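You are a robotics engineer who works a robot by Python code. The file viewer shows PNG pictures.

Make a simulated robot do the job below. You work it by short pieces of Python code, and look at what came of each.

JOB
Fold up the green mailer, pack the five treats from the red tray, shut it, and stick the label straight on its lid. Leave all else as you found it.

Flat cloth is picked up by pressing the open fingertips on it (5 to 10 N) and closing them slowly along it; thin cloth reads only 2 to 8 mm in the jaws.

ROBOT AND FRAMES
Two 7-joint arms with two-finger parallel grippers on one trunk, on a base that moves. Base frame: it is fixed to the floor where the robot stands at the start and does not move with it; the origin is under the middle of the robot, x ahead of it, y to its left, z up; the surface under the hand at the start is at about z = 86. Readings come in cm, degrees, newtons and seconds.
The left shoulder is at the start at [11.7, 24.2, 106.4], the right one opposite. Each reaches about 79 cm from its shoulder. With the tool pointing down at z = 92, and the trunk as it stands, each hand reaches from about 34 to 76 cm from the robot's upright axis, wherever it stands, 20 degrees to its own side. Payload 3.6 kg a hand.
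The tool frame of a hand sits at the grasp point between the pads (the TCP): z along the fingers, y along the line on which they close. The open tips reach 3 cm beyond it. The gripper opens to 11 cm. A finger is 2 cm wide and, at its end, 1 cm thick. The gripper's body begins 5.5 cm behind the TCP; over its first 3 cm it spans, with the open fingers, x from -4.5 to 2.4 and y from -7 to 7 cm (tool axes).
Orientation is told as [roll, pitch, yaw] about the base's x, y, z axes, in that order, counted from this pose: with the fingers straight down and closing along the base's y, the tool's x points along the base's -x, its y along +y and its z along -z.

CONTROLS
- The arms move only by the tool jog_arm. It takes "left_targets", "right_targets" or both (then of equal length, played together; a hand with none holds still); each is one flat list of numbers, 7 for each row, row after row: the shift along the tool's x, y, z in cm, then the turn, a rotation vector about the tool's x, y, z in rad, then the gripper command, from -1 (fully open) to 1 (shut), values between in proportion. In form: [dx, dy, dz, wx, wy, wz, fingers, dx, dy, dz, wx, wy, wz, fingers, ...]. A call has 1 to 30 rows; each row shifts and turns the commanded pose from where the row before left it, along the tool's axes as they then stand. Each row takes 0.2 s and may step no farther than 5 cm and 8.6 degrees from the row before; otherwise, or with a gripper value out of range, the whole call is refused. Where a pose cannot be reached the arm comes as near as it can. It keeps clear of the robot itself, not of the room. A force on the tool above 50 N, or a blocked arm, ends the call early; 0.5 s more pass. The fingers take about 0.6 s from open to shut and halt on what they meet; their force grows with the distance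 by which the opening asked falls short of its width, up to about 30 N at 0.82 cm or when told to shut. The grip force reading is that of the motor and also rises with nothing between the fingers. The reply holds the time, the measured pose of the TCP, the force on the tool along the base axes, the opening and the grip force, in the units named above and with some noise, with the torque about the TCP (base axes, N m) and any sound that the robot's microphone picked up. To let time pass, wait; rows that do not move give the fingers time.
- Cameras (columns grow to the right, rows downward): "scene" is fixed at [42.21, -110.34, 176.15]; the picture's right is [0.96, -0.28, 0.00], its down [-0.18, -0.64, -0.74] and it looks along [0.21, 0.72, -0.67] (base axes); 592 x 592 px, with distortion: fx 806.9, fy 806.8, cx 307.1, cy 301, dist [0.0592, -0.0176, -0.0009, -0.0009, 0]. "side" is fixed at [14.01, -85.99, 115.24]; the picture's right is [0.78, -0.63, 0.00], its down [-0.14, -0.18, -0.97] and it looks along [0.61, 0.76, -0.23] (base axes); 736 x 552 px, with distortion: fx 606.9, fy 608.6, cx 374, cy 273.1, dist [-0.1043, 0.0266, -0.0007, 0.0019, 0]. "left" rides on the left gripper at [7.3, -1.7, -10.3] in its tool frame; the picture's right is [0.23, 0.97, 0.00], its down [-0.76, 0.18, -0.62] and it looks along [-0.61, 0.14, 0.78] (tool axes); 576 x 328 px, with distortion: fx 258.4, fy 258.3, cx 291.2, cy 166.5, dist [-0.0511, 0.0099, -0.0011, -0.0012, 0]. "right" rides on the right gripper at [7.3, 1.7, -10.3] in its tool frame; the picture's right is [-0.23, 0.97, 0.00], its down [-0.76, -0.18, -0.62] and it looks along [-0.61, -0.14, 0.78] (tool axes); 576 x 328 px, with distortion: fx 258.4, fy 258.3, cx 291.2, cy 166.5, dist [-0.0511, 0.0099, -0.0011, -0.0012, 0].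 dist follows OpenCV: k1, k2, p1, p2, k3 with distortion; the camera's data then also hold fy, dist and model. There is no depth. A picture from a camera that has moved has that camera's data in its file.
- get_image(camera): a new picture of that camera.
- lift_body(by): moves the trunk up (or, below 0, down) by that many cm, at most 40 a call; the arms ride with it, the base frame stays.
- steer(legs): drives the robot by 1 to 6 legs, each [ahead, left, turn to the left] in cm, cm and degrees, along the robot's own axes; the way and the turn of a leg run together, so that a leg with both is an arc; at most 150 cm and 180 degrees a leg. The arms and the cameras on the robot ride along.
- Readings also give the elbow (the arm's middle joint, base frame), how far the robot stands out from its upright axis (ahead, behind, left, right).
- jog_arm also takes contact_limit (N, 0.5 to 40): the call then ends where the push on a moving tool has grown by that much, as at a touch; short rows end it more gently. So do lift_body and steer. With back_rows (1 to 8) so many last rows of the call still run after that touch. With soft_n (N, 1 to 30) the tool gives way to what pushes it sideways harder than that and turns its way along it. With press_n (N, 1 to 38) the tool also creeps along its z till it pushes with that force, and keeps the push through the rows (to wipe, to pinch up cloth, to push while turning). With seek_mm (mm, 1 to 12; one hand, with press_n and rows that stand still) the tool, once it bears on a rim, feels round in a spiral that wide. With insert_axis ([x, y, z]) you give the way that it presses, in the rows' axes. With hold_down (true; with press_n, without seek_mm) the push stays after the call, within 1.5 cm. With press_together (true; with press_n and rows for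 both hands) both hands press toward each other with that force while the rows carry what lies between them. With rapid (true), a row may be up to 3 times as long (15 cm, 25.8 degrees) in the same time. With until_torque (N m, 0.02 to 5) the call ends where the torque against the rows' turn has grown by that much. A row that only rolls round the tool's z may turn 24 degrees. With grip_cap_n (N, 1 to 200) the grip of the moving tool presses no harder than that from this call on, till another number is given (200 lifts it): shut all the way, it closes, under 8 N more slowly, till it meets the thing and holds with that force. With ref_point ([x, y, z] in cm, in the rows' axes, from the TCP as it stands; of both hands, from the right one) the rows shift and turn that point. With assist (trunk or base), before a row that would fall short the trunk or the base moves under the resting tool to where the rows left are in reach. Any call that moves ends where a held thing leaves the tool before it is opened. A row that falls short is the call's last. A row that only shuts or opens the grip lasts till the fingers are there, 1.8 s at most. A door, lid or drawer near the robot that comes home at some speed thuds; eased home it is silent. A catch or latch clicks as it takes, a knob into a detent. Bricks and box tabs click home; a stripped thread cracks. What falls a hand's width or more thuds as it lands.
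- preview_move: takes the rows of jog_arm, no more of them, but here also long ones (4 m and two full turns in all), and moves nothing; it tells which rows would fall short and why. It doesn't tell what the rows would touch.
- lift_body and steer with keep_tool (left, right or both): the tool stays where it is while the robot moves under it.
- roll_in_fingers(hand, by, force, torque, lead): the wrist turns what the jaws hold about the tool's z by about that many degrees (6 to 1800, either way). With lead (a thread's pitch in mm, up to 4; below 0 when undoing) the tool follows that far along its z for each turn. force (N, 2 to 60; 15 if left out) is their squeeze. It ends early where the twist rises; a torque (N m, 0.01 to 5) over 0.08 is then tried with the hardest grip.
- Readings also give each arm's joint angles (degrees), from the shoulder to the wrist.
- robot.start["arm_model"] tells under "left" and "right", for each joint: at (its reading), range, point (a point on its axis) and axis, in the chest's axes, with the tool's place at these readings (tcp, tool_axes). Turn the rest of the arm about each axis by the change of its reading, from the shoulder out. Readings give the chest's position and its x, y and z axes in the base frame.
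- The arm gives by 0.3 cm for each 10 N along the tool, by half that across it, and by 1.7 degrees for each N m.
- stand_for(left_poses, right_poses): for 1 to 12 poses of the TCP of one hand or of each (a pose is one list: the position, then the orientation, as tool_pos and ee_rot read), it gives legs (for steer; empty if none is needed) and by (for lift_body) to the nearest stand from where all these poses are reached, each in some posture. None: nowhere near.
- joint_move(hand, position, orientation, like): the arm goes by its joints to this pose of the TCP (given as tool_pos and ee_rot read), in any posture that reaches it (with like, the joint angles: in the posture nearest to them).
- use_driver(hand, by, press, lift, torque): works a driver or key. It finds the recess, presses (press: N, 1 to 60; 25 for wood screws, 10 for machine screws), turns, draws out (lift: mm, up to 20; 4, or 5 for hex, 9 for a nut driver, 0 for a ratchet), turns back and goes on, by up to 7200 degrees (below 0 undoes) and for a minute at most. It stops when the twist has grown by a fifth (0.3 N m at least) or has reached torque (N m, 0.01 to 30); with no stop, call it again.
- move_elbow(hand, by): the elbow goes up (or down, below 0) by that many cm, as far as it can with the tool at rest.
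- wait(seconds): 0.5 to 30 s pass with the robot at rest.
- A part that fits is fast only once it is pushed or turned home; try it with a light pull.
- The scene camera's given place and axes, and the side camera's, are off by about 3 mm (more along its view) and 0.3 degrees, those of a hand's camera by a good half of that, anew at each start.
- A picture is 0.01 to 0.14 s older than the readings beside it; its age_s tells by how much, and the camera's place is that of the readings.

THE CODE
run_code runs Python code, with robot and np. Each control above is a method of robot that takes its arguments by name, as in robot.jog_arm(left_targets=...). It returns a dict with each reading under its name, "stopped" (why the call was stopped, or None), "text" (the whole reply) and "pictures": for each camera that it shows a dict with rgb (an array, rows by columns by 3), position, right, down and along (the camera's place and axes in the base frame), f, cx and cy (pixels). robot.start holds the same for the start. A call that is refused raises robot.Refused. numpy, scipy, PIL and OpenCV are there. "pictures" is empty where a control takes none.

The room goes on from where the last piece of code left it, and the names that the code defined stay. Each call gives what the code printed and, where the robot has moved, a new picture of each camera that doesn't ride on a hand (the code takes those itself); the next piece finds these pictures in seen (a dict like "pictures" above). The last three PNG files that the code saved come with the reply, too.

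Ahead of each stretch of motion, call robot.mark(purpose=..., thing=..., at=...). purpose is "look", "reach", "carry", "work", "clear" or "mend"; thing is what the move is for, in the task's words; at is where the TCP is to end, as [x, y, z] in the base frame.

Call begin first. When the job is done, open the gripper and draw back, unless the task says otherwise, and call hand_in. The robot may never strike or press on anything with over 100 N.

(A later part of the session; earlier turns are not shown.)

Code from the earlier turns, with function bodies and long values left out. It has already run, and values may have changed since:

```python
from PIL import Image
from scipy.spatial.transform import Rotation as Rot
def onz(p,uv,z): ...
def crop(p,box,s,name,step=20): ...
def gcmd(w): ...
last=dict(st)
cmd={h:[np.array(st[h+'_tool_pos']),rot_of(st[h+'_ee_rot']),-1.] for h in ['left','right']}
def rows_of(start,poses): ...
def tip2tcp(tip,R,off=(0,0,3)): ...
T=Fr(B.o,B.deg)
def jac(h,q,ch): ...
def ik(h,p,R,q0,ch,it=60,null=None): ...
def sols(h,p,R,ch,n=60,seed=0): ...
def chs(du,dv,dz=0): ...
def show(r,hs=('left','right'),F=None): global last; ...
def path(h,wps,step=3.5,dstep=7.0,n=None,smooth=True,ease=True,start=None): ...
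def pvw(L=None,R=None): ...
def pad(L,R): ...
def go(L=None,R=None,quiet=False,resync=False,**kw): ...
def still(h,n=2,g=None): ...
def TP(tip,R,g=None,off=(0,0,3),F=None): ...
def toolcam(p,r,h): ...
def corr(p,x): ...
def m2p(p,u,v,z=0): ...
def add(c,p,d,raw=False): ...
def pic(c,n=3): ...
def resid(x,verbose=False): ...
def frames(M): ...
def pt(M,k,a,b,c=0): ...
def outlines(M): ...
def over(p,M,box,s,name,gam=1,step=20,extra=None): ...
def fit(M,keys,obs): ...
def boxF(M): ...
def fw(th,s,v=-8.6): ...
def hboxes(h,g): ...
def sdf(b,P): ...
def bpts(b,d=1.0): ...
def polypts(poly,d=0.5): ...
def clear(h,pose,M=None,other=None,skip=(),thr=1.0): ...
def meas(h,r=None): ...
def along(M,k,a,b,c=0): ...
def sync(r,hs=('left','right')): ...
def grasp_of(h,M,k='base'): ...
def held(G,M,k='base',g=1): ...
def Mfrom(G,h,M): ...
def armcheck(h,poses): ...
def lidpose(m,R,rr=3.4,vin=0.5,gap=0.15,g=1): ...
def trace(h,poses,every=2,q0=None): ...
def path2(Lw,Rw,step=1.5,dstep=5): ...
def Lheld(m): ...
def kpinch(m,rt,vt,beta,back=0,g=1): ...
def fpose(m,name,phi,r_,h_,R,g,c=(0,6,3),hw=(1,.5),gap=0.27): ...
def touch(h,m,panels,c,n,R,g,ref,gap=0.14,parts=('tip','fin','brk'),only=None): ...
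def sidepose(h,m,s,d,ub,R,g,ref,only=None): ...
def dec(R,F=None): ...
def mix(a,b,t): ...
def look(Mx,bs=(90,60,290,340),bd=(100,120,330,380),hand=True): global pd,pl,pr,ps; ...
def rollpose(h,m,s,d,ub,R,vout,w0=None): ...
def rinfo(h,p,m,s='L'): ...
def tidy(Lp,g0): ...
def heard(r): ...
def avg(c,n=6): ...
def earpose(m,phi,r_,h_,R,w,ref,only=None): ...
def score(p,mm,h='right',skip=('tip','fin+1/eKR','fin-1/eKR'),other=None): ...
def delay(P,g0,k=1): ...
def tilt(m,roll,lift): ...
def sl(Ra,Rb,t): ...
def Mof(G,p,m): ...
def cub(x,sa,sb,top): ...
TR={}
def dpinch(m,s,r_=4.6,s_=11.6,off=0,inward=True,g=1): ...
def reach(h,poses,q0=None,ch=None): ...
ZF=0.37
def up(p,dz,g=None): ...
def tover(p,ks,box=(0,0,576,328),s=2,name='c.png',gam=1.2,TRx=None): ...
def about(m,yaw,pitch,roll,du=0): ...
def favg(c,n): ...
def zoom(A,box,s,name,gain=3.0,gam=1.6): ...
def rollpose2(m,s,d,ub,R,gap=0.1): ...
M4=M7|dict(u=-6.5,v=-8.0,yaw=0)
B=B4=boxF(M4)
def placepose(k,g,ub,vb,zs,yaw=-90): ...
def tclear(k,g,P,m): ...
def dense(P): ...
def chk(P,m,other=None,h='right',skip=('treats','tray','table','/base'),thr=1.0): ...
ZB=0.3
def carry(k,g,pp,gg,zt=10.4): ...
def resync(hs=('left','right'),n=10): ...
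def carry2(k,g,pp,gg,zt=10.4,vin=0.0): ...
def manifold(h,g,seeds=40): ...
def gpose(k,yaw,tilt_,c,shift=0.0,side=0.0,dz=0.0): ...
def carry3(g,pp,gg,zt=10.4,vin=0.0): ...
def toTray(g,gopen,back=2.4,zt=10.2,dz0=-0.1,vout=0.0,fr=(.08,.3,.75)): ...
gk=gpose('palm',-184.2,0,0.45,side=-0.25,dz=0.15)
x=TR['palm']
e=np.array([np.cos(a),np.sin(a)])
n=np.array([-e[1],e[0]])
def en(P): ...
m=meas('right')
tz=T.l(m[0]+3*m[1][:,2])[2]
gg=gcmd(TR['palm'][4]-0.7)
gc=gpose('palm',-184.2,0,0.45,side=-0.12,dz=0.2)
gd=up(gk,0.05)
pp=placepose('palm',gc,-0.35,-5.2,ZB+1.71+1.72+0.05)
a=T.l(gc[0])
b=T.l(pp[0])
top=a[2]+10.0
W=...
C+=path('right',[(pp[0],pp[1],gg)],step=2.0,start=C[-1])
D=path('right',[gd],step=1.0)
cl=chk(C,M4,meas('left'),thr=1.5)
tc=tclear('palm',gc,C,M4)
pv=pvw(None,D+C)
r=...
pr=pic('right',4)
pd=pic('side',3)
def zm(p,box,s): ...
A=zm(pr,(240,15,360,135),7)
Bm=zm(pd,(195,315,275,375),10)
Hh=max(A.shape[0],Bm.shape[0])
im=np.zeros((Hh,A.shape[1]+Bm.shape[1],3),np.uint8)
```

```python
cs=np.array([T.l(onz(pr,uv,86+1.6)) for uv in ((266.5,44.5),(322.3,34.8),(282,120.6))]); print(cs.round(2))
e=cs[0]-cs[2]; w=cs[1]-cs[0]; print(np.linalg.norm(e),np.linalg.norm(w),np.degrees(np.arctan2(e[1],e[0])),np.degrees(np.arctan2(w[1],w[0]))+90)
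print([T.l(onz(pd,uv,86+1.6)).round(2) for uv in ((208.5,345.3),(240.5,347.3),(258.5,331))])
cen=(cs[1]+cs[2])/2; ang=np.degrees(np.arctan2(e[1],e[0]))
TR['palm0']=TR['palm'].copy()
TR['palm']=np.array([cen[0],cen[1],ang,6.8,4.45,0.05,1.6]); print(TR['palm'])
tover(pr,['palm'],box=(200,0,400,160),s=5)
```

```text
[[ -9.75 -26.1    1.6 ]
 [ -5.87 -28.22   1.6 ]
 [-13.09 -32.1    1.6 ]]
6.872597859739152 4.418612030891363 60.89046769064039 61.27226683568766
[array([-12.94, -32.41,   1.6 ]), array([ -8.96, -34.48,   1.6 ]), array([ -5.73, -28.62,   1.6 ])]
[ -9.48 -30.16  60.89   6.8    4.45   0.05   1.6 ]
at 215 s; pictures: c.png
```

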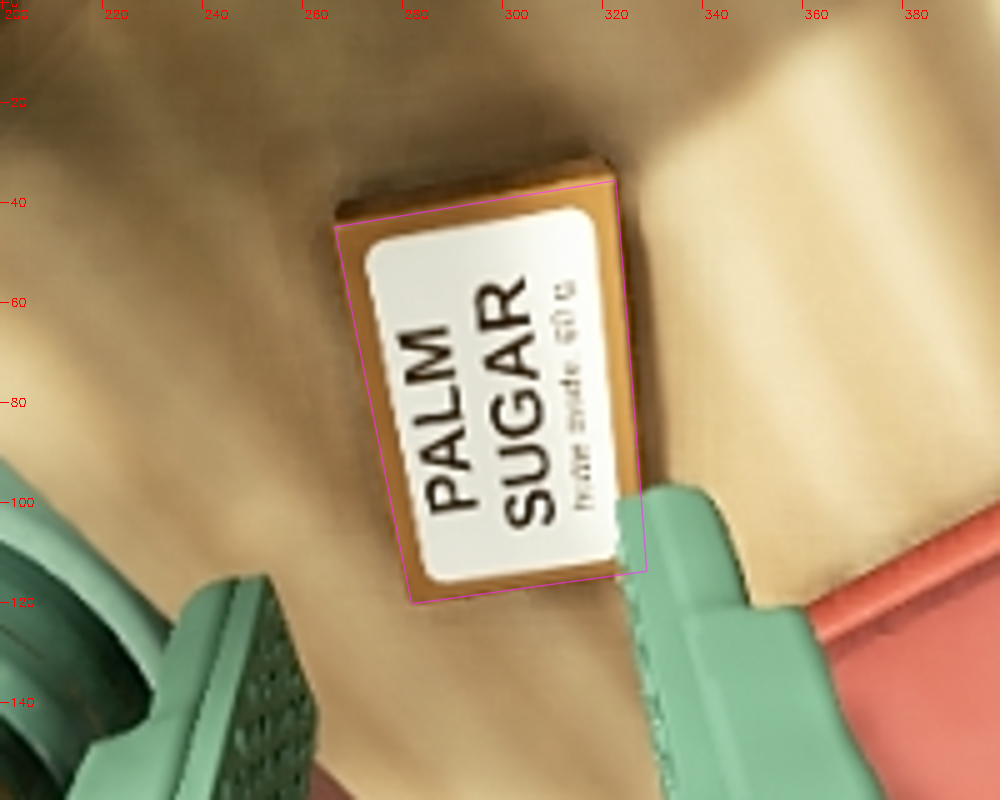

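```python
ZF0=ZF; ZF=0.05
gk=gpose('palm',61.0-180,0,0.7,dz=0.03); gg=gcmd(4.48-0.82)
D=path('right',[up(gk,3.5),gk],step=2.6); D=[(p[0],p[1],gk[2]) for p in D]
pp=placepose('palm',gk,-0.35,-5.2,ZB+1.71+1.72+0.05)
a=T.l(gk[0]); b=T.l(pp[0]); top=a[2]+10.0
W=[up(gk,3,gg),(T.w([a[0]+0.1,a[1]+1.2,top-1.6]),sl(gk[1],pp[1],.4),gg),(T.w([a[0]+0.9,-23,top]),sl(gk[1],pp[1],.8),gg),(T.w([b[0]-0.2,b[1]-0.6,top-0.5]),pp[1],gg)]
C=path('right',W,step=2.8,dstep=5,start=(gk[0],gk[1],gg)); C+=path('right',[(pp[0],pp[1],gg)],step=2.0,start=C[-1])
cl=chk(D+C,M4,meas('left'),thr=1.5); tc=tclear('palm',gk,C,M4); pv=pvw(None,D+C); print(len(C),cl,tc,pv,armcheck('right',D+C))
assert pv.startswith('every') and min(list(cl.values())+[9])>0.8 and tc>1.0
robot.mark(purpose='mend',thing='palm sugar',at=[float(x) for x in gk[0]])
r=go(None,D+[gk,(gk[0],gk[1],gg)])
if abs(r['right_opening']-4.45)<0.3 and r['right_grip_force']>15:
    robot.mark(purpose='carry',thing='palm sugar',at=[float(x) for x in pp[0]])
    r=go(None,C)
look(M4,bs=(110,50,310,330),bd=(140,100,370,380))
```

```text
15 {'body/lid': 1.5} 1.6 every row is in reach right elbow [ -5. -58.  21.]..[ -2. -42.  27.] clear (14.8, 'table') ikerr 0.000 q [ 105.    1.  -79.   82.  132. -125. -125.]
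t 217.6 stopped: None
  right tcp [ -2.77 -22.1    3.25] tip [ -2.76 -22.11   0.25] err [0.22 0.06 0.  ] 0.2deg F [-1.4   0.34  0.6 ] M [ 0.   -0.03  0.01] open 4.51 24.1 elb [ -2. -58.  21.] q [ 107.   32.  -87.  123.  129. -113.  -93.]
  | right joints allow a turn about the tool's z of: [320.0, -110.0]
  | stops so far: 2, the hardest at 53 N
t 221.2 stopped: None
  right tcp [-0.18 -5.03  7.07] tip [-0.17 -5.03  4.07] err [0.17 0.17 0.09] 0.2deg F [1.85 0.47 3.9 ] M [-0.01  0.04 -0.04] open 4.51 24.3 elb [ -4. -42.  21.] q [ 106.    1.  -80.   82.  132. -125. -126.]
  | right joints allow a turn about the tool's z of: [340.0, -70.0]
  | stops so far: 2, the hardest at 53 N
at 221 s; pictures: scene, side, a.png, c.png
```

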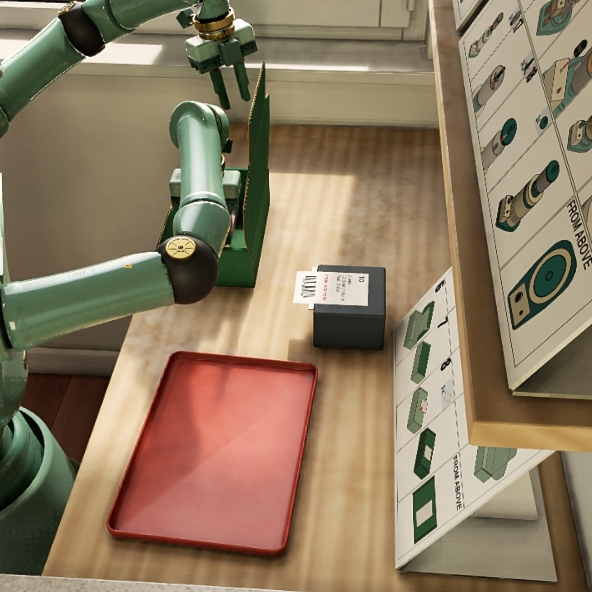

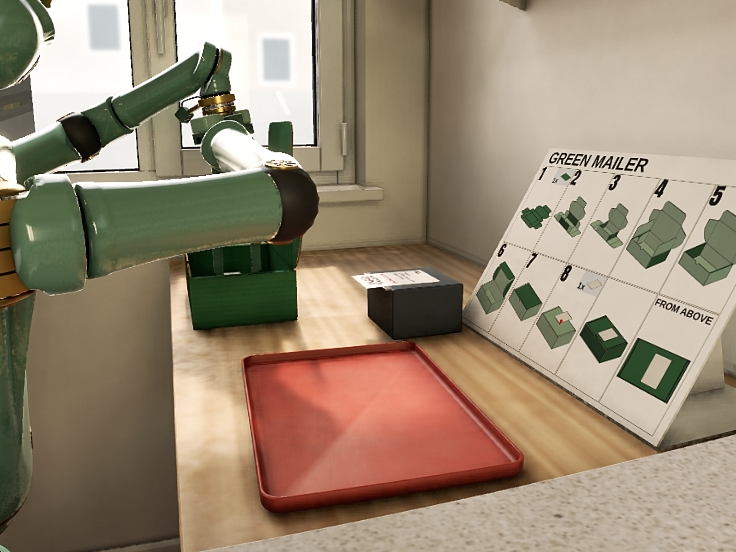

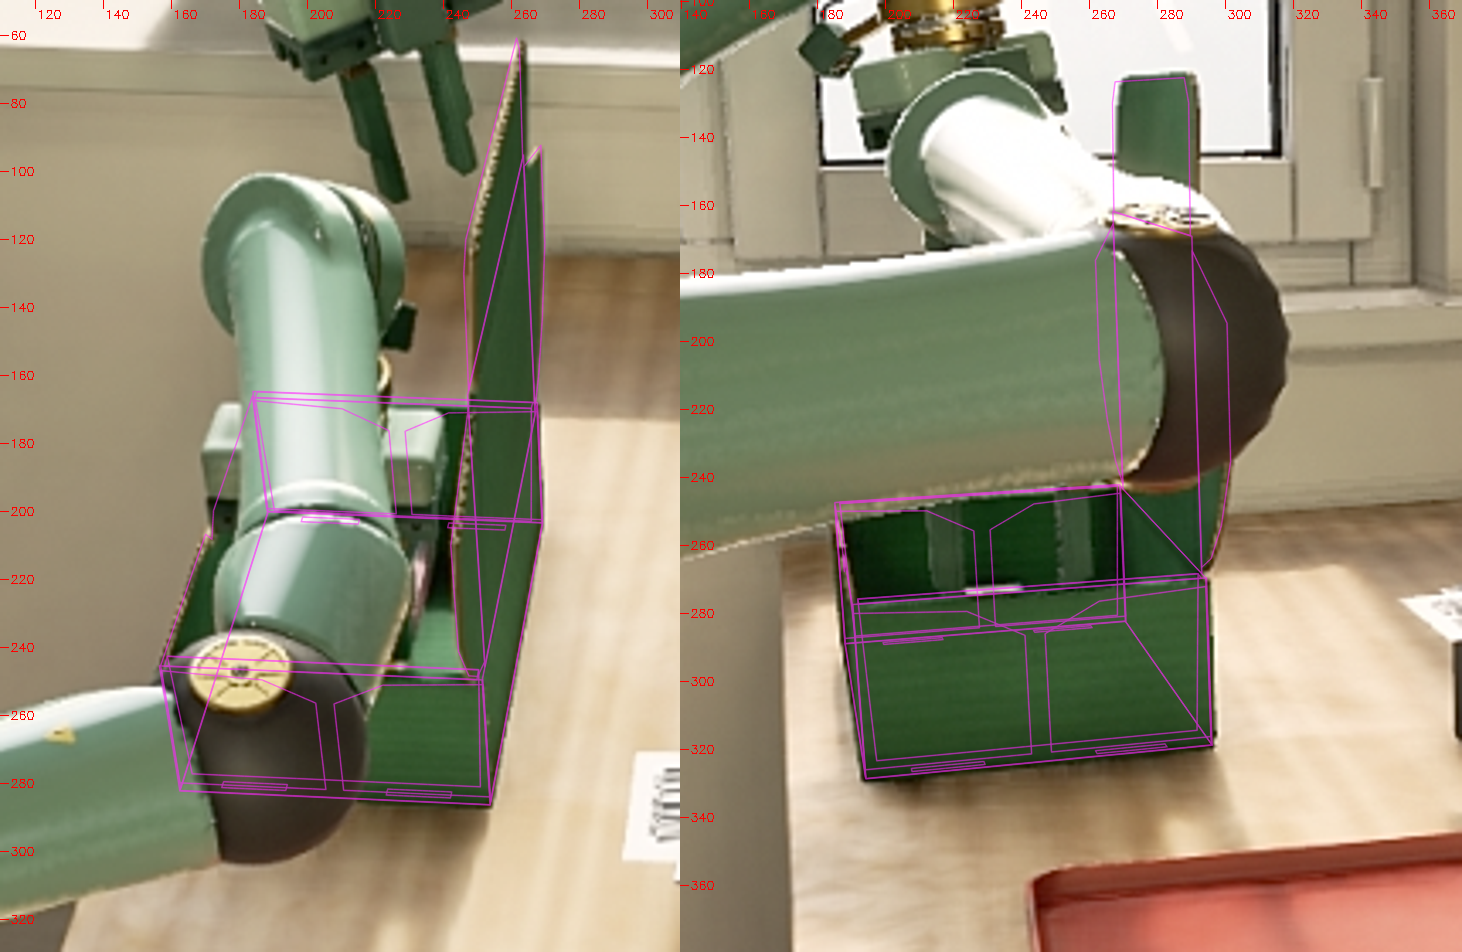

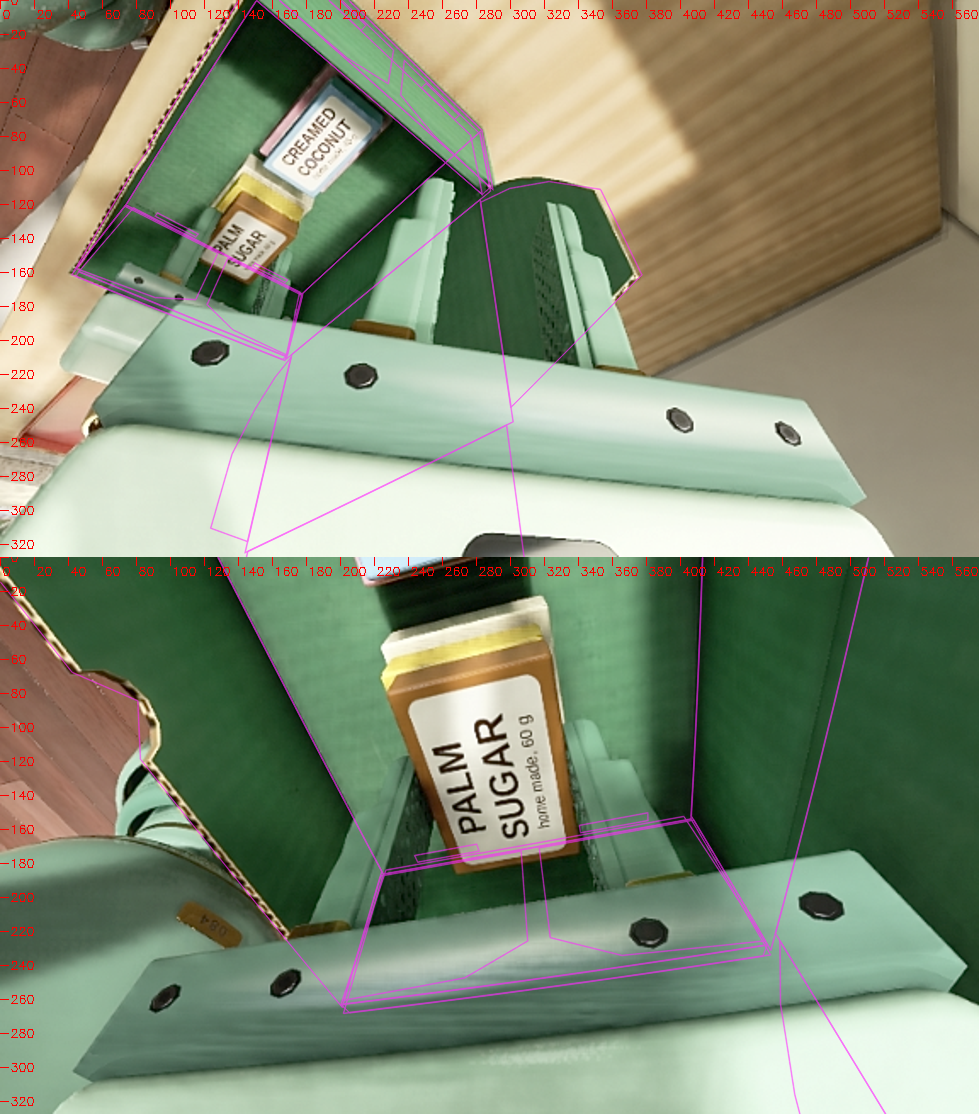

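```python
ZF=ZF0
PL_=dict(r_=5.2,s_=10.3,off=6,inward=False); PR_=dict(r_=5.4,s_=10.2,off=30,inward=True)
def lidseq(ub,n=19,phi=94,lid=48):
    out=[]
    for i in range(1,n+1):
        t=i/n; a=np.clip(t/0.68,0,1); a=a*0.75+0.25*(3*a*a-2*a**3)
        b=np.clip((t-0.3)/0.7,0,1); b=0.5*b**1.25+0.5*(3*b*b-2*b**3)
        c=np.clip((t-0.45)/0.55,0,1); c=3*c*c-2*c**3
        out.append(M4|dict(dL=phi*a,dR=phi*a,lid=lid*b,u=M4['u']+(ub-M4['u'])*c,z=0.25*min(1,3*t,8*(1-t))))
    return out
for ub in (0,2.5,5):
    S=lidseq(ub); Lp=[dpinch(m,'L',**PL_) for m in [M4]+S]; Rp=[dpinch(m,'R',**PR_) for m in [M4]+S]
    print(ub,armcheck('left',Lp)); print('  ',armcheck('right',Rp))
    w={}
    for m,l,r_ in zip([M4]+S,Lp,Rp):
        for h,p,o,sk in (('left',l,r_,'/dL'),('right',r_,l,'/dR')):
            for k_,v_ in clear(h,(p[0],p[1],gcmd(0.3)),m,o,skip=('treats','tray',sk),thr=1.2).items(): w[h[0]+k_]=min(w.get(h[0]+k_,9),v_)
    print('  ',w)
print([(round(m['dL']),round(m['lid']),round(m['u'],1)) for m in S])
print(reach('left',[Lp[0]]),reach('right',[Rp[0]]))
```

```text
0 left elbow [-43.   9.  21.]..[-25.  22.  30.] clear (5.2, 'sill') ikerr 0.000 q [105.  62. -82. 129.  71. -72.  80.]
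   right elbow [-17. -60.  21.]..[ -2. -34.  40.] clear (11.1, 'table') ikerr 0.000 q [ 148.  -21. -125.  114.  113. -122.   18.]
   {'lhouse/tuck': 1.0}
2.5 left elbow [-41.   9.  21.]..[-25.  21.  30.] clear (5.6, 'sill') ikerr 0.000 q [104.  58. -82. 124.  71. -71.  79.]
   right elbow [-15. -60.  21.]..[ -2. -35.  40.] clear (10.2, 'table') ikerr 0.000 q [ 144.  -17. -126.  113.  108. -124.   15.]
   {'lhouse/tuck': 1.0}
5 left elbow [-39.   9.  20.]..[-25.  20.  30.] clear (6.1, 'sill') ikerr 0.000 q [104.  54. -81. 118.  71. -70.  77.]
   right elbow [-12. -60.  21.]..[ -2. -37.  39.] clear (9.6, 'table') ikerr 0.000 q [ 141.  -13. -127.  111.  103. -125.   12.]
   {'lhouse/tuck': 1.0}
[(6, 0, np.float64(-6.5)), (12, 0, np.float64(-6.5)), (20, 0, np.float64(-6.5)), (27, 0, np.float64(-6.5)), (35, 0, np.float64(-6.5)), (43, 0, np.float64(-6.5)), (51, 2, np.float64(-6.5)), (60, 5, np.float64(-6.5)), (67, 8, np.float64(-6.4)), (75, 12, np.float64(-5.9)), (82, 16, np.float64(-4.9)), (89, 20, np.float64(-3.6)), (94, 25, np.float64(-2.0)), (94, 30, np.float64(-0.4)), (94, 34, np.float64(1.2)), (94, 38, np.float64(2.7)), (94, 42, np.float64(3.9)), (94, 45, np.float64(4.7)), (94, 48, np.float64(5.0))]
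[(0.0, [119, 20, -71, 42, 151, -152, -22], [-25, 9, 29])] [(0.0, [102, 33, -53, 101, 134, -116, -142], [-2, -59, 21])]
at 221 s; pictures: none, as the robot has not moved
```

```python
sync(last,('left',)) if np.linalg.norm(last['left_force'])<2 else print('left force',last['left_force'])
GL=dpinch(M4,'L',**PL_); GR=dpinch(M4,'R',**PR_); go3=gcmd(3.0)
c=tuple(cmd['right']); a=B.l(c[0]+3*c[1][:,2]); gop=gcmd(5.6)
R0_=[(c[0]+np.array([0,0,0.08]),c[1],gop)]
preR=(GR[0]-4.3*GR[1][:,2],GR[1],go3)
WR=[TP([a[0]-0.1,a[1]-0.2,9.0],c[1],gop),TP([-1.0,-11.5,16],sl(c[1],GR[1],.4),gcmd(4.2)),TP([1.0,-18.8,21.8],sl(c[1],GR[1],.9),go3),preR]
PRa=tidy(path('right',WR,step=3.6,start=R0_[-1]),gop)
Rl=Rot.from_rotvec(B.R[:,1]*np.radians(-7)).as_matrix()@GL[1]
tl=B.l(GL[0]+3*GL[1][:,2]); print(tl,dec(Rl),dec(GL[1]),dec(GR[1]))
preL=TP([tl[0],tl[1]+0.45,22.4],Rl,cmd['left'][2])
WL=[TP([3.2,16.3,22.3],sl(cmd['left'][1],Rl,.55),cmd['left'][2]),preL]
PLa=path('left',WL,n=8); PLa=still('left',len(PRa)-8)+PLa
print(len(PRa),pvw(PLa,PRa))
w={}
for l,r_ in zip(dense(PLa),dense(PRa)):
    for h,p,o in (('left',l,r_),('right',r_,l)):
        for k_,v_ in clear(h,p,M4,o,skip=('treats','tray'),thr=1.5).items(): w[h[0]+k_]=min(w.get(h[0]+k_,9),v_)
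print(w); print(armcheck('left',PLa+[GL]),armcheck('right',PRa+[GR]))
print(pvw(PLa+[GL],PRa+[GR]))
```

```text
[ 7.85 16.35 18.3 ] ('x', array([ 0.01,  0.99, -0.1 ]), 'y', array([ 0.99, -0.  ,  0.12]), 'z', array([ 0.12, -0.1 , -0.99])) ('x', array([ 0.  ,  0.99, -0.1 ]), 'y', array([ 1., -0., -0.]), 'z', array([-0.  , -0.1 , -0.99])) ('x', array([0.  , 0.87, 0.5 ]), 'y', array([ 1., -0., -0.]), 'z', array([-0.  ,  0.5 , -0.87]))
11 every row is in reach
{}
left elbow [-33.   9.  28.]..[-25.  16.  30.] clear (14.2, 'sill') ikerr 0.000 q [ 119.   20.  -70.   42.  151. -153.  -21.] right elbow [ -5. -61.  20.]..[ -2. -42.  27.] clear (14.3, 'table') ikerr 0.000 q [ 101.   32.  -52.  101.  134. -118. -141.]
every row is in reach
at 221 s; pictures: scene, side
```

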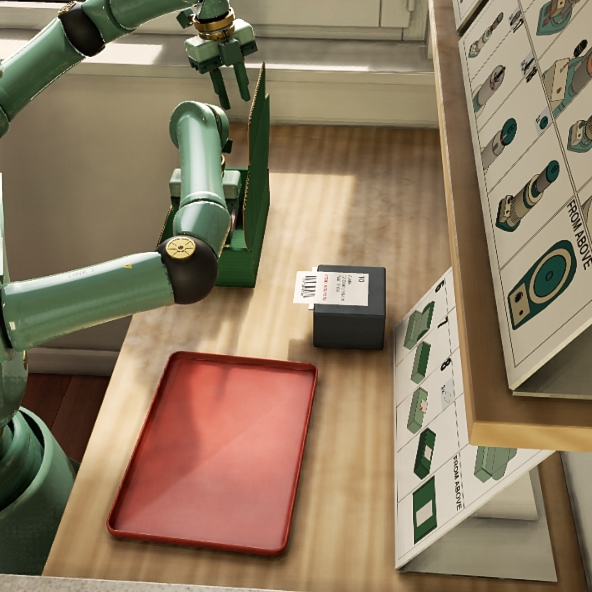

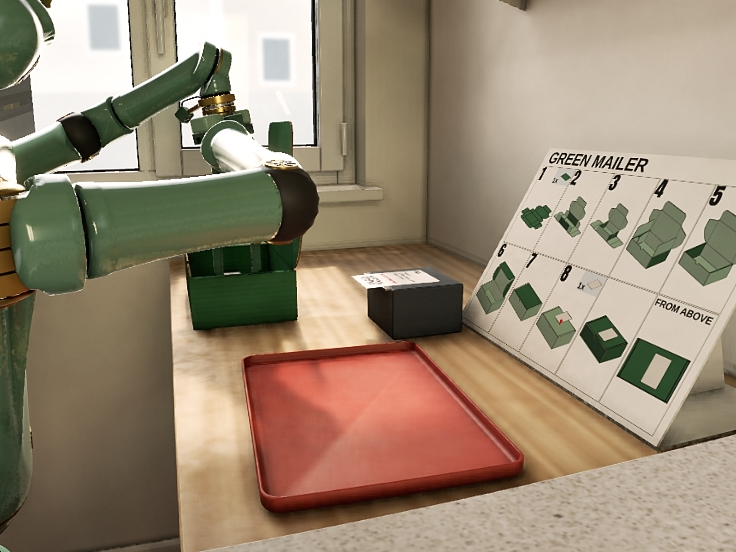

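```python
robot.mark(purpose='clear',thing='palm sugar',at=[float(x) for x in PRa[1][0]])
r=go(None,R0_)
robot.mark(purpose='reach',thing='green mailer (dust flaps)',at=[float(x) for x in GR[0]])
r=go(PLa,PRa)
look(M4,bs=(150,20,350,300),bd=(160,70,390,350))
```

```text
t 222.2 stopped: None
  right tcp [-0.25 -5.18  7.06] tip [-0.25 -5.19  4.06] err [0.1  0.02 0.  ] 0.2deg F [-0.37  0.72  0.  ] M [0.02 0.02 0.  ] open 5.6 0.0 elb [ -4. -42.  21.] q [ 106.    1.  -80.   82.  132. -125. -126.]
  | right joints allow a turn about the tool's z of: [340.0, -70.0]
  | stops so far: 2, the hardest at 53 N
t 224.9 stopped: None
  left tcp [ 7.63 17.06 25.23] tip [ 7.99 16.75 22.27] err [ 0.15 -0.06 -0.13] 0.2deg F [0.02 0.22 0.1 ] M [ 0.06 -0.01  0.01] open 3.04 0.1 elb [-27.  10.  31.] q [ 122.   23.  -70.   46.  148. -147.  -25.]
  right tcp [  7.89 -20.1   24.57] tip [  7.89 -18.62  21.96] err [0.04 0.1  0.05] 0.4deg F [-0.89  0.1  -0.8 ] M [ 0.    0.   -0.01] open 3.04 0.1 elb [ -2. -60.  24.] q [ 107.   34.  -53.   99.  141. -121. -140.]
  | left joints allow a turn about the tool's z of: [160.0, -220.0]
  | right joints allow a turn about the tool's z of: [360.0, -60.0]
  | stops so far: 2, the hardest at 53 N
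at 225 s; pictures: scene, side, a.png, c.png
```

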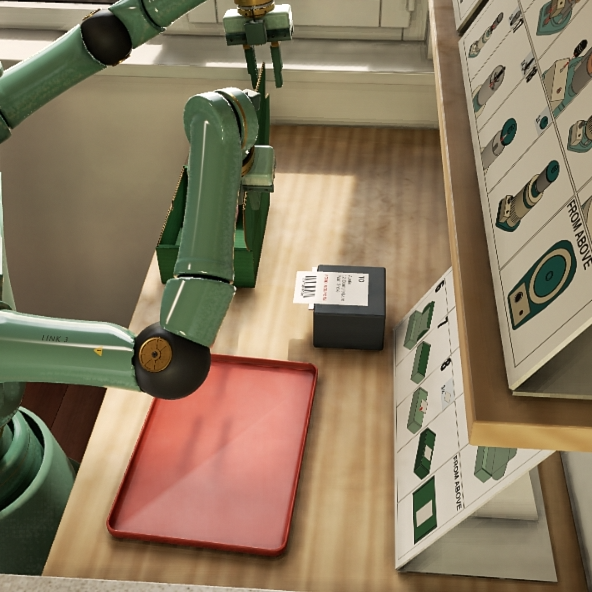

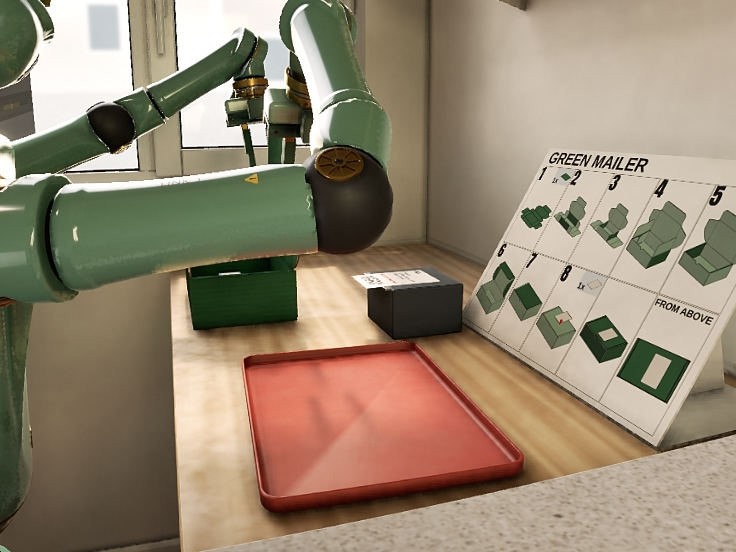

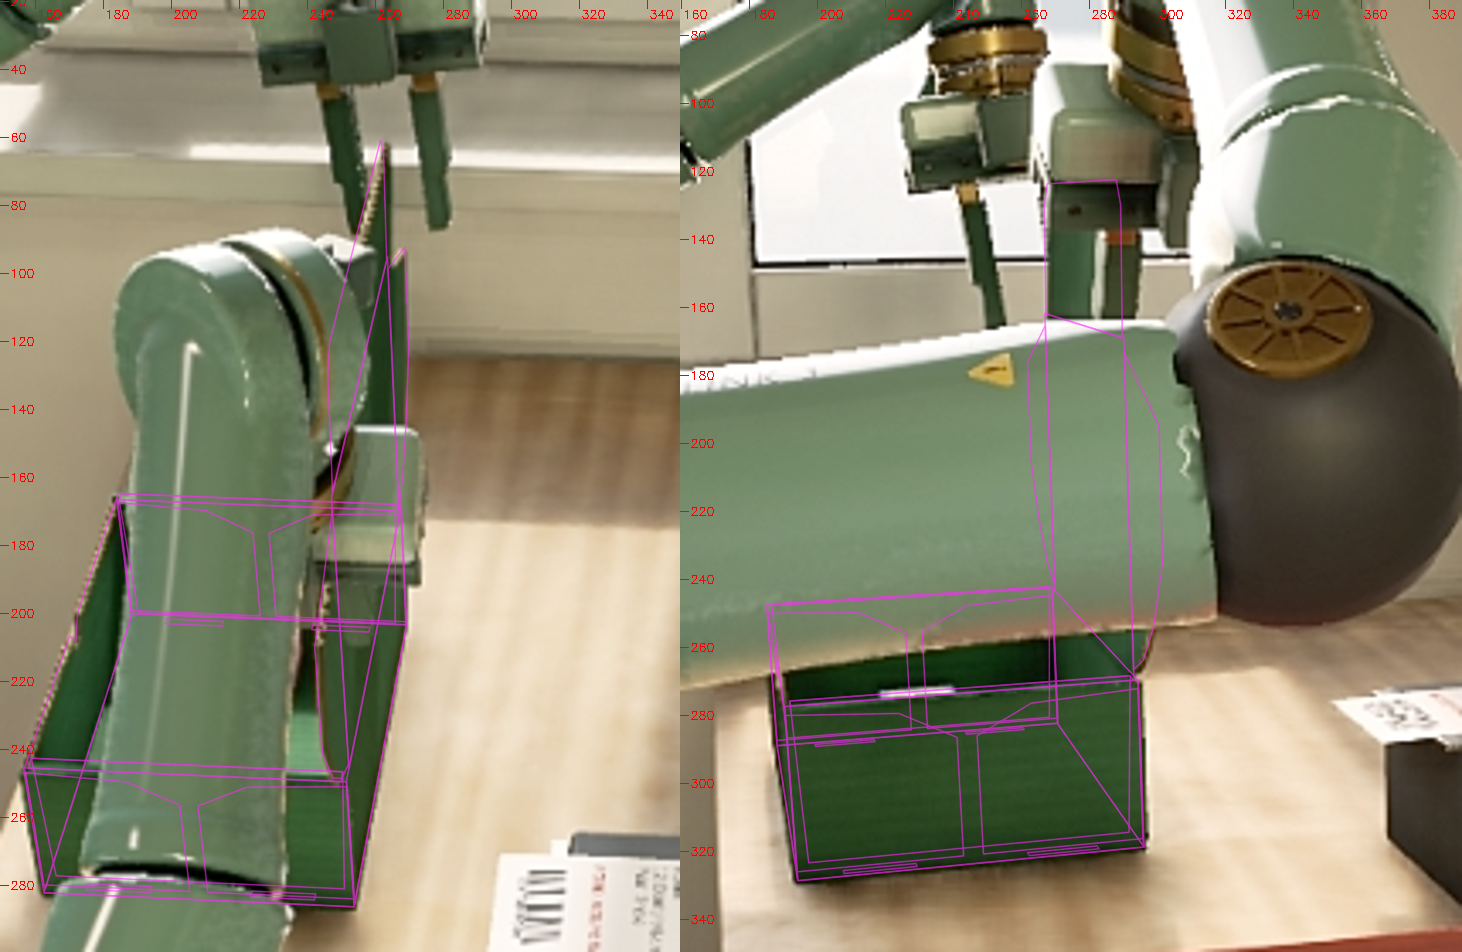

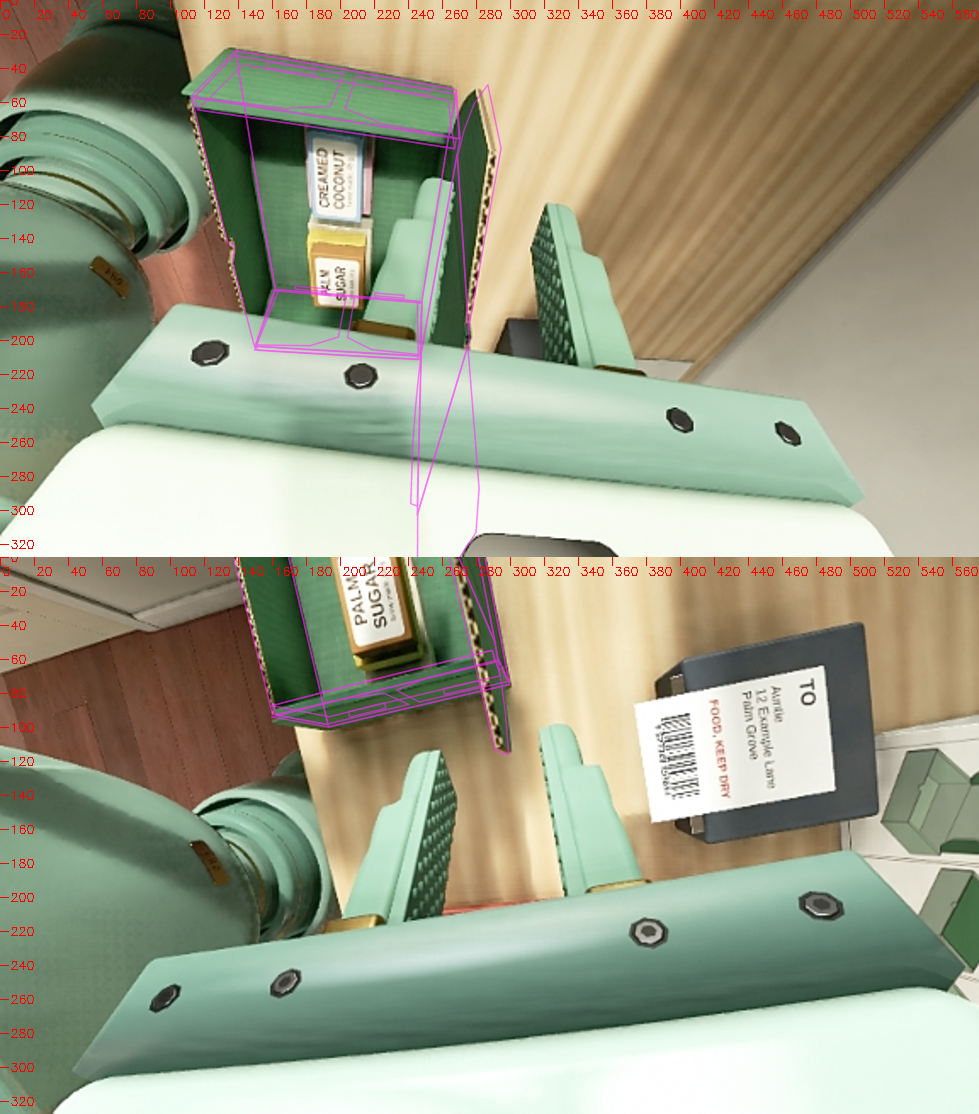

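```python
prLab=pic('right',6); psLab=pic('scene',4); pdLab=pic('side',4)
def corner(m,d=4.5,s=9.8,v=1.5,t=0.17,sq=0.0):
    """left hand: front pad edge on the tuck, back pad edge on the lid top"""
    Fm=frames(m); o,Q=Fm['tuck']; A=o+Q@np.array([d,v,-t]); o,Q=Fm['lid']; Bp=o+Q@np.array([s,v,-t])
    w=np.linalg.norm(Bp-A); y=(Bp-A)/w; x=Q[:,1]; R=np.c_[x,y,np.cross(x,y)]
    return ((A+Bp)/2-3*R[:,2],R,gcmd(w-sq))
for ub in (1,2.5,4):
    S=lidseq(ub); ME=S[-1]
    Lp=[GL]+[dpinch(m,'L',**PL_) for m in S]; Rp=[GR]+[dpinch(m,'R',**PR_) for m in S]
    print(ub,pvw(Lp,Rp))
    for lid,tk in ((48,76),(52,106),(70,104)):
        p=corner(ME|dict(lid=lid,tuck=tk)); print('  ',lid,tk,boxF(ME).l(p[0]+3*p[1][:,2]),dec(p[1])[5],round(5.5*(1-p[2]),2),reach('left',[p]),clear('left',p,ME|dict(lid=lid,tuck=tk),Rp[-1] if lid==48 else None,skip=('treats','tray','tip'),thr=1.0))
print(clear('right',(Rp[-1][0],Rp[-1][1],gcmd(0.3)),ME|dict(tuck=76),None,skip=('treats','tray','/dR'),thr=1.5))
print(clear('right',(Rp[-1][0],Rp[-1][1],gcmd(1.8)),ME|dict(tuck=70),None,skip=('treats','tray','/dR'),thr=1.5))
```

```text
1 every row is in reach
   48 76 [-3.35  1.5  15.29] [-0.15  0.   -0.99] 8.15 [(0.0, [122, 15, -86, 66, 164, -144, 1], [-24, 6, 30])] {}
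   52 106 [-2.93  1.5  13.75] [ 0.13  0.   -0.99] 6.38 [(0.0, [115, 24, -75, 87, 139, -130, 1], [-26, 11, 26])] {}
   70 104 [-4.26  1.5  10.15] [ 0.42  0.   -0.91] 6.51 [(0.0, [102, 34, -67, 111, 114, -118, 3], [-29, 15, 20])] {}
2.5 every row is in reach
   48 76 [-3.35  1.5  15.29] [-0.15  0.   -0.99] 8.15 [(0.0, [122, 12, -86, 60, 163, -145, -1], [-23, 5, 30])] {}
   52 106 [-2.93  1.5  13.75] [ 0.13  0.   -0.99] 6.38 [(0.0, [114, 22, -75, 83, 138, -131, -1], [-25, 10, 26])] {}
   70 104 [-4.26  1.5  10.15] [ 0.42  0.   -0.91] 6.51 [(0.0, [102, 32, -67, 108, 113, -118, 1], [-29, 14, 20])] {}
4 every row is in reach
   48 76 [-3.35  1.5  15.29] [-0.15  0.   -0.99] 8.15 [(0.0, [122, 9, -86, 53, 162, -147, -3], [-22, 3, 29])] {}
   52 106 [-2.93  1.5  13.75] [ 0.13 -0.   -0.99] 6.38 [(0.0, [114, 19, -74, 78, 137, -131, -4], [-24, 9, 26])] {}
   70 104 [-4.26  1.5  10.15] [ 0.42  0.   -0.91] 6.51 [(0.0, [101, 30, -67, 104, 111, -118, -2], [-28, 13, 20])] {}
{'fin-1/tuck': 1.2, 'brk-1/tuck': 1.2}
{'brk-1/tuck': 1.4, 'body/tuck': 1.2}
at 225 s; pictures: scene, side
```

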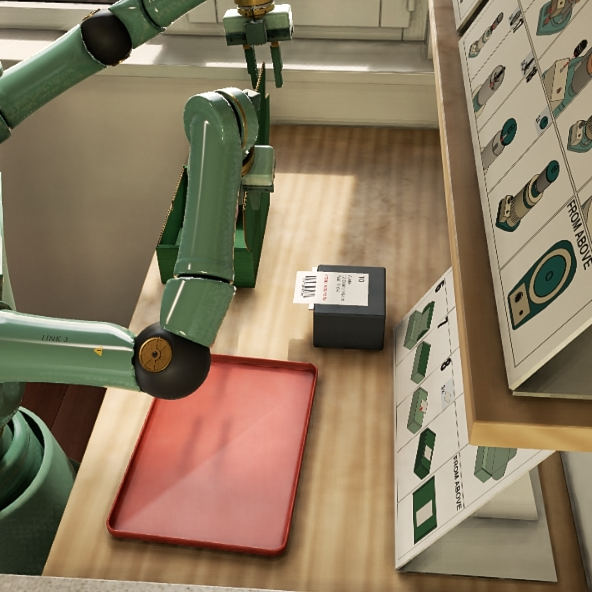

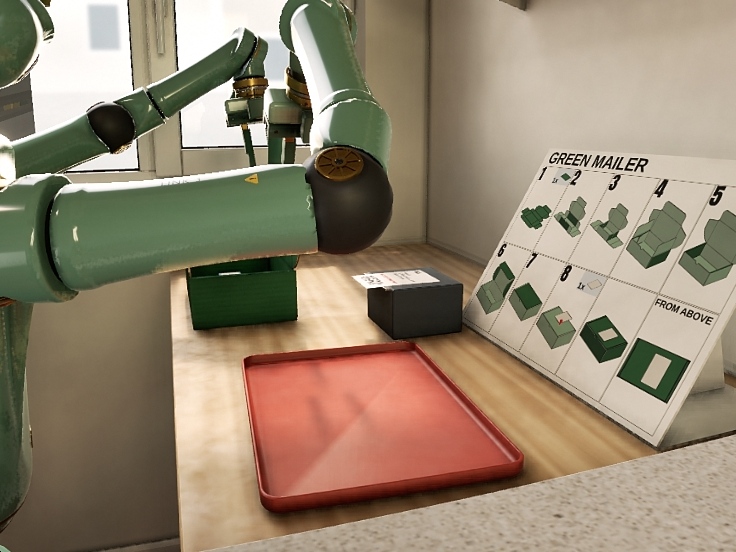

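```python
gl0=cmd['left'][2]; gr0=cmd['right'][2]
La=path('left',[(GL[0],GL[1],gl0)],n=3); Ra=path('right',[(GR[0],GR[1],gr0)],n=3)
robot.mark(purpose='reach',thing='green mailer (dust flaps)',at=[float(x) for x in GR[0]])
r=go(La+[(GL[0],GL[1],gl0),GL],Ra+[(GR[0],GR[1],gr0),GR])
UB=2.0; S=lidseq(UB,n=20); ME=S[-1]
Lp=[dpinch(m,'L',**PL_) for m in S]; Rp=[dpinch(m,'R',**PR_) for m in S]
K1=14; print(S[K1-1])
ok=all(0.1<r[h+'_opening']<0.6 for h in('left','right')) and not r['stopped']
if ok:
    robot.mark(purpose='work',thing='green mailer (dust flaps and lid)',at=[float(x) for x in Rp[-1][0]])
    r=go(Lp[:K1],Rp[:K1])
look(S[K1-1] if ok else M4,bs=(130,40,330,320),bd=(150,90,380,370))
```

```text
t 226.5 stopped: None
  left tcp [ 7.88 16.58 21.16] tip [ 7.88 16.27 18.18] err [ 0.03 -0.09 -0.12] 0.3deg F [-0.37  0.72 -0.1 ] M [-0.01  0.05 -0.04] open 0.22 29.8 elb [-25.   8.  29.] q [ 120.   20.  -74.   41.  152. -150.  -24.]
  right tcp [  7.93 -17.96  20.74] tip [  7.92 -16.46  18.14] err [ 0.08  0.09 -0.06] 0.4deg F [ 0.47 -1.   -0.4 ] M [ 0.    0.09 -0.01] open 0.2 29.8 elb [ -2. -58.  20.] q [ 101.   32.  -52.  101.  134. -118. -141.]
  | left joints allow a turn about the tool's z of: [160.0, -210.0]
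  | right joints allow a turn about the tool's z of: [360.0, -60.0]
  | stops so far: 2, the hardest at 53 N
{'u': np.float64(-2.82794891059354), 'v': -8.0, 'yaw': 0, 'z': 0.25, 'roll': 0, 'pitch': 0, 'F': 90, 'K': 90, 'eFR': 90, 'eFL': 90, 'eKL': 90, 'eKR': 90, 'lid': np.float64(26.477708347692356), 'dL': np.float64(94.0), 'dR': np.float64(94.0), 'tuck': -1, 'WL': 90, 'SL': 85, 'IL': 95, 'WR': 90, 'SR': 85, 'IR': 95}
t 229.8 stopped: None
  left tcp [ 0.65 10.74 17.69] tip [ 2.29 10.77 15.18] err [-0.02 -0.03  0.  ] 0.6deg F [0.9 4.8 0.6] M [ 0.14 -0.18  0.19] open 0.18 29.8 elb [-39.  19.  27.] q [124.  52. -87. 114. 112. -92.  75.]
  right tcp [ -0.43 -10.75  16.68] tip [  2.05 -10.86  15.  ] err [-0.09 -0.08  0.04] 0.7deg F [-0.9  -2.46 -0.9 ] M [ 0.02  0.51 -0.05] open 0.2 30.4 elb [-12. -42.  40.] q [ 146.   -3. -107.  112.  121. -120.   -5.]
  | left joints allow a turn about the tool's z of: [270.0, -100.0]
  | right joints allow a turn about the tool's z of: [190.0, -190.0]
  | stops so far: 2, the hardest at 53 N
at 230 s; pictures: scene, side, a.png, c.png
```

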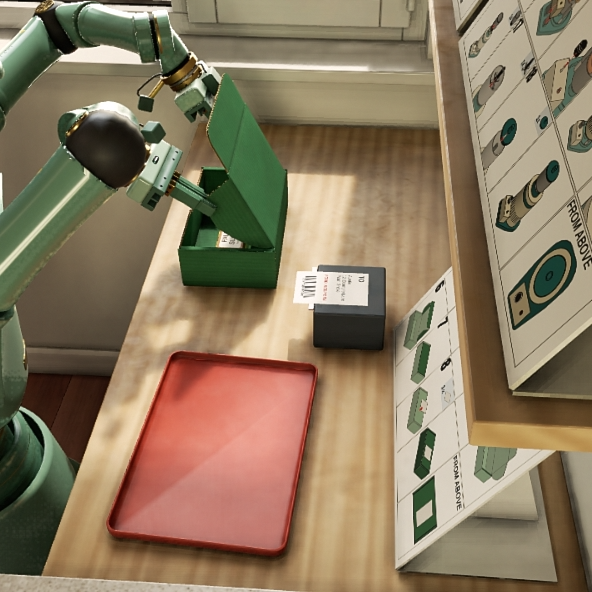

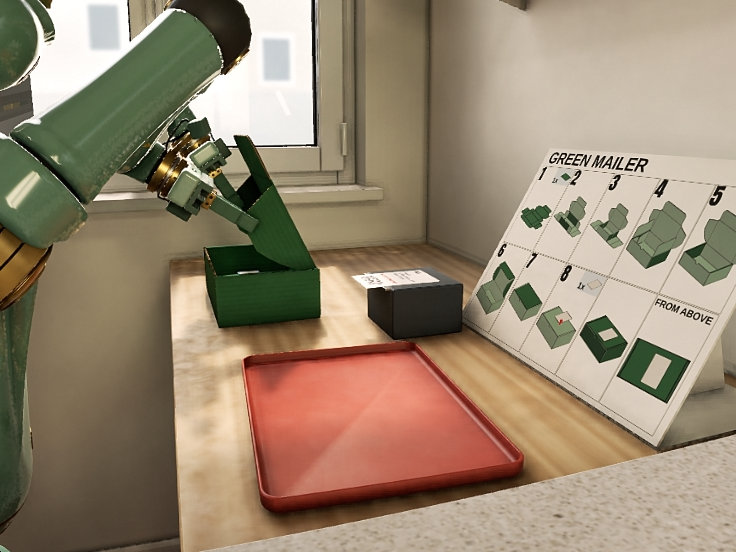

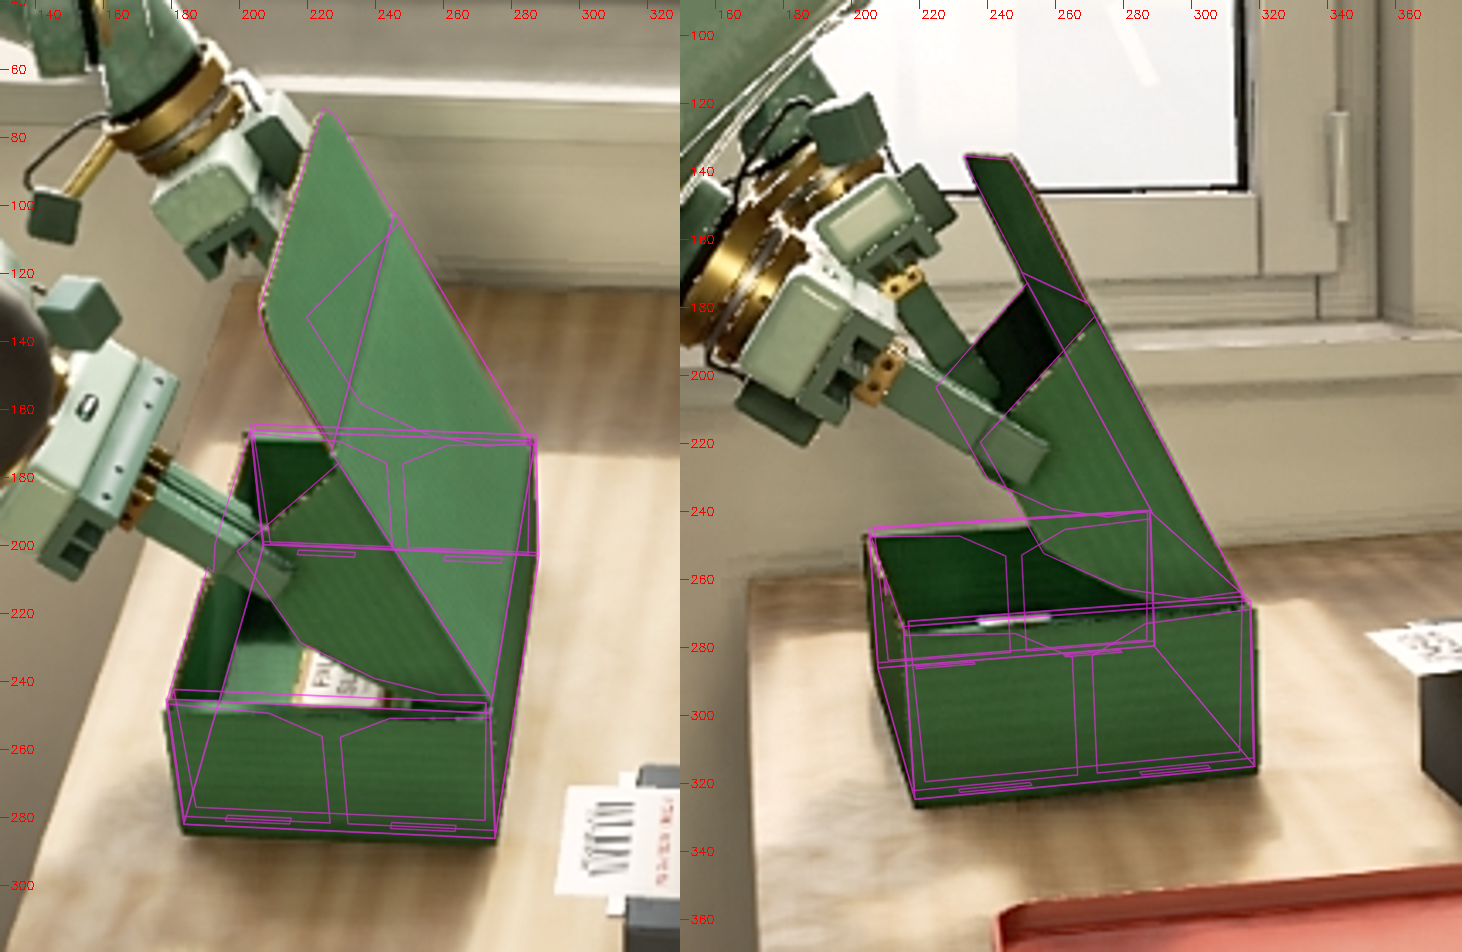

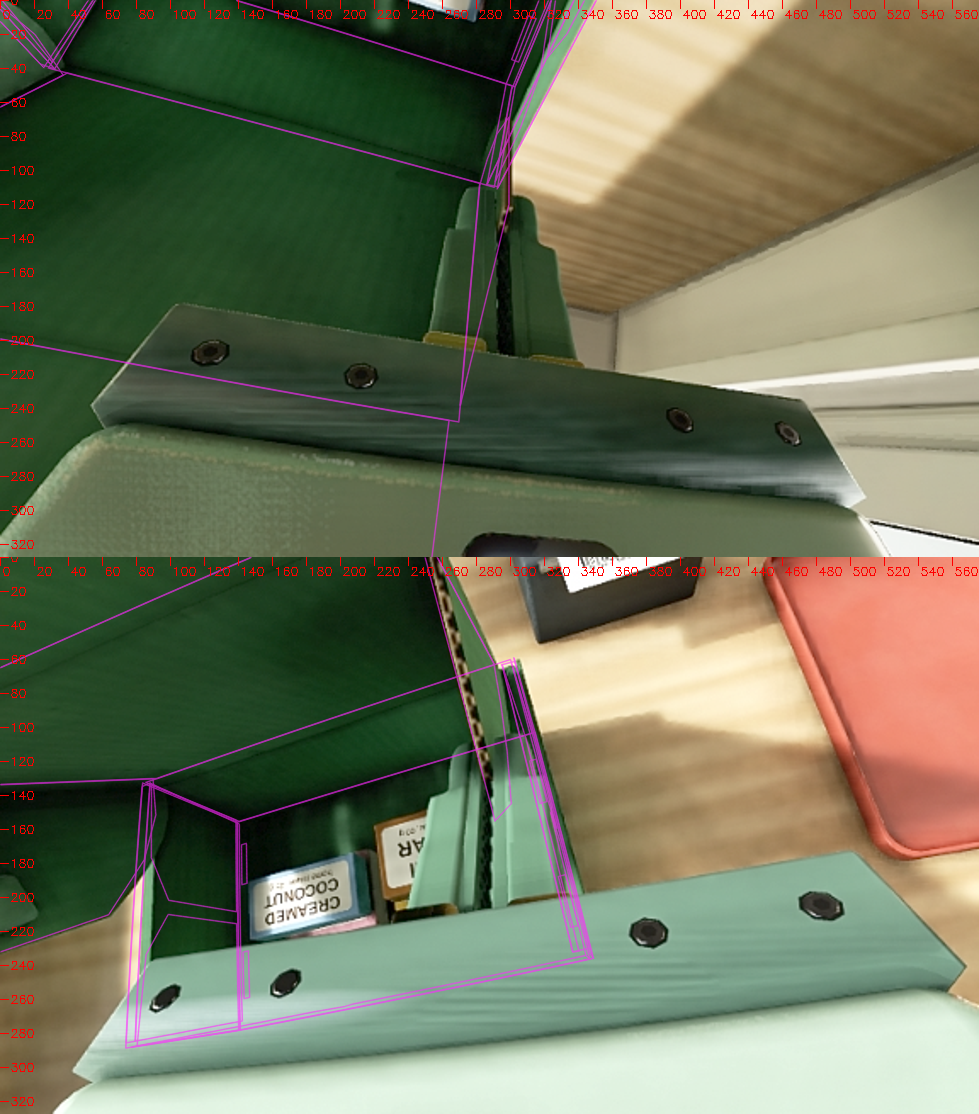

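```python
r=go(Lp[K1:],Rp[K1:],contact_limit=12)
look(ME,bs=(140,60,340,330),bd=(170,110,400,370))
```

```text
t 232.7 stopped: None
  left tcp [ 2.67 10.71 13.02] tip [ 5.12 10.75 11.29] err [-0.13 -0.05  0.22] 0.9deg F [-1.28  2.62  6.  ] M [ 0.15 -0.44  0.26] open 0.18 30.1 elb [-41.  21.  21.] q [107.  59. -84. 125.  70. -70.  80.]
  right tcp [  2.25 -10.79  11.58] tip [  5.18 -10.9   10.95] err [ 0.01 -0.13  0.13] 0.4deg F [-0.49 -3.59 -0.8 ] M [0.21 0.13 0.  ] open 0.2 29.7 elb [-14. -36.  37.] q [ 142.  -16. -124.  113.  110. -128.   17.]
  | left joints allow a turn about the tool's z of: [260.0, -90.0]
  | right joints allow a turn about the tool's z of: [160.0, -200.0]
  | stops so far: 2, the hardest at 53 N
at 233 s; pictures: scene, side, a.png, c.png
```

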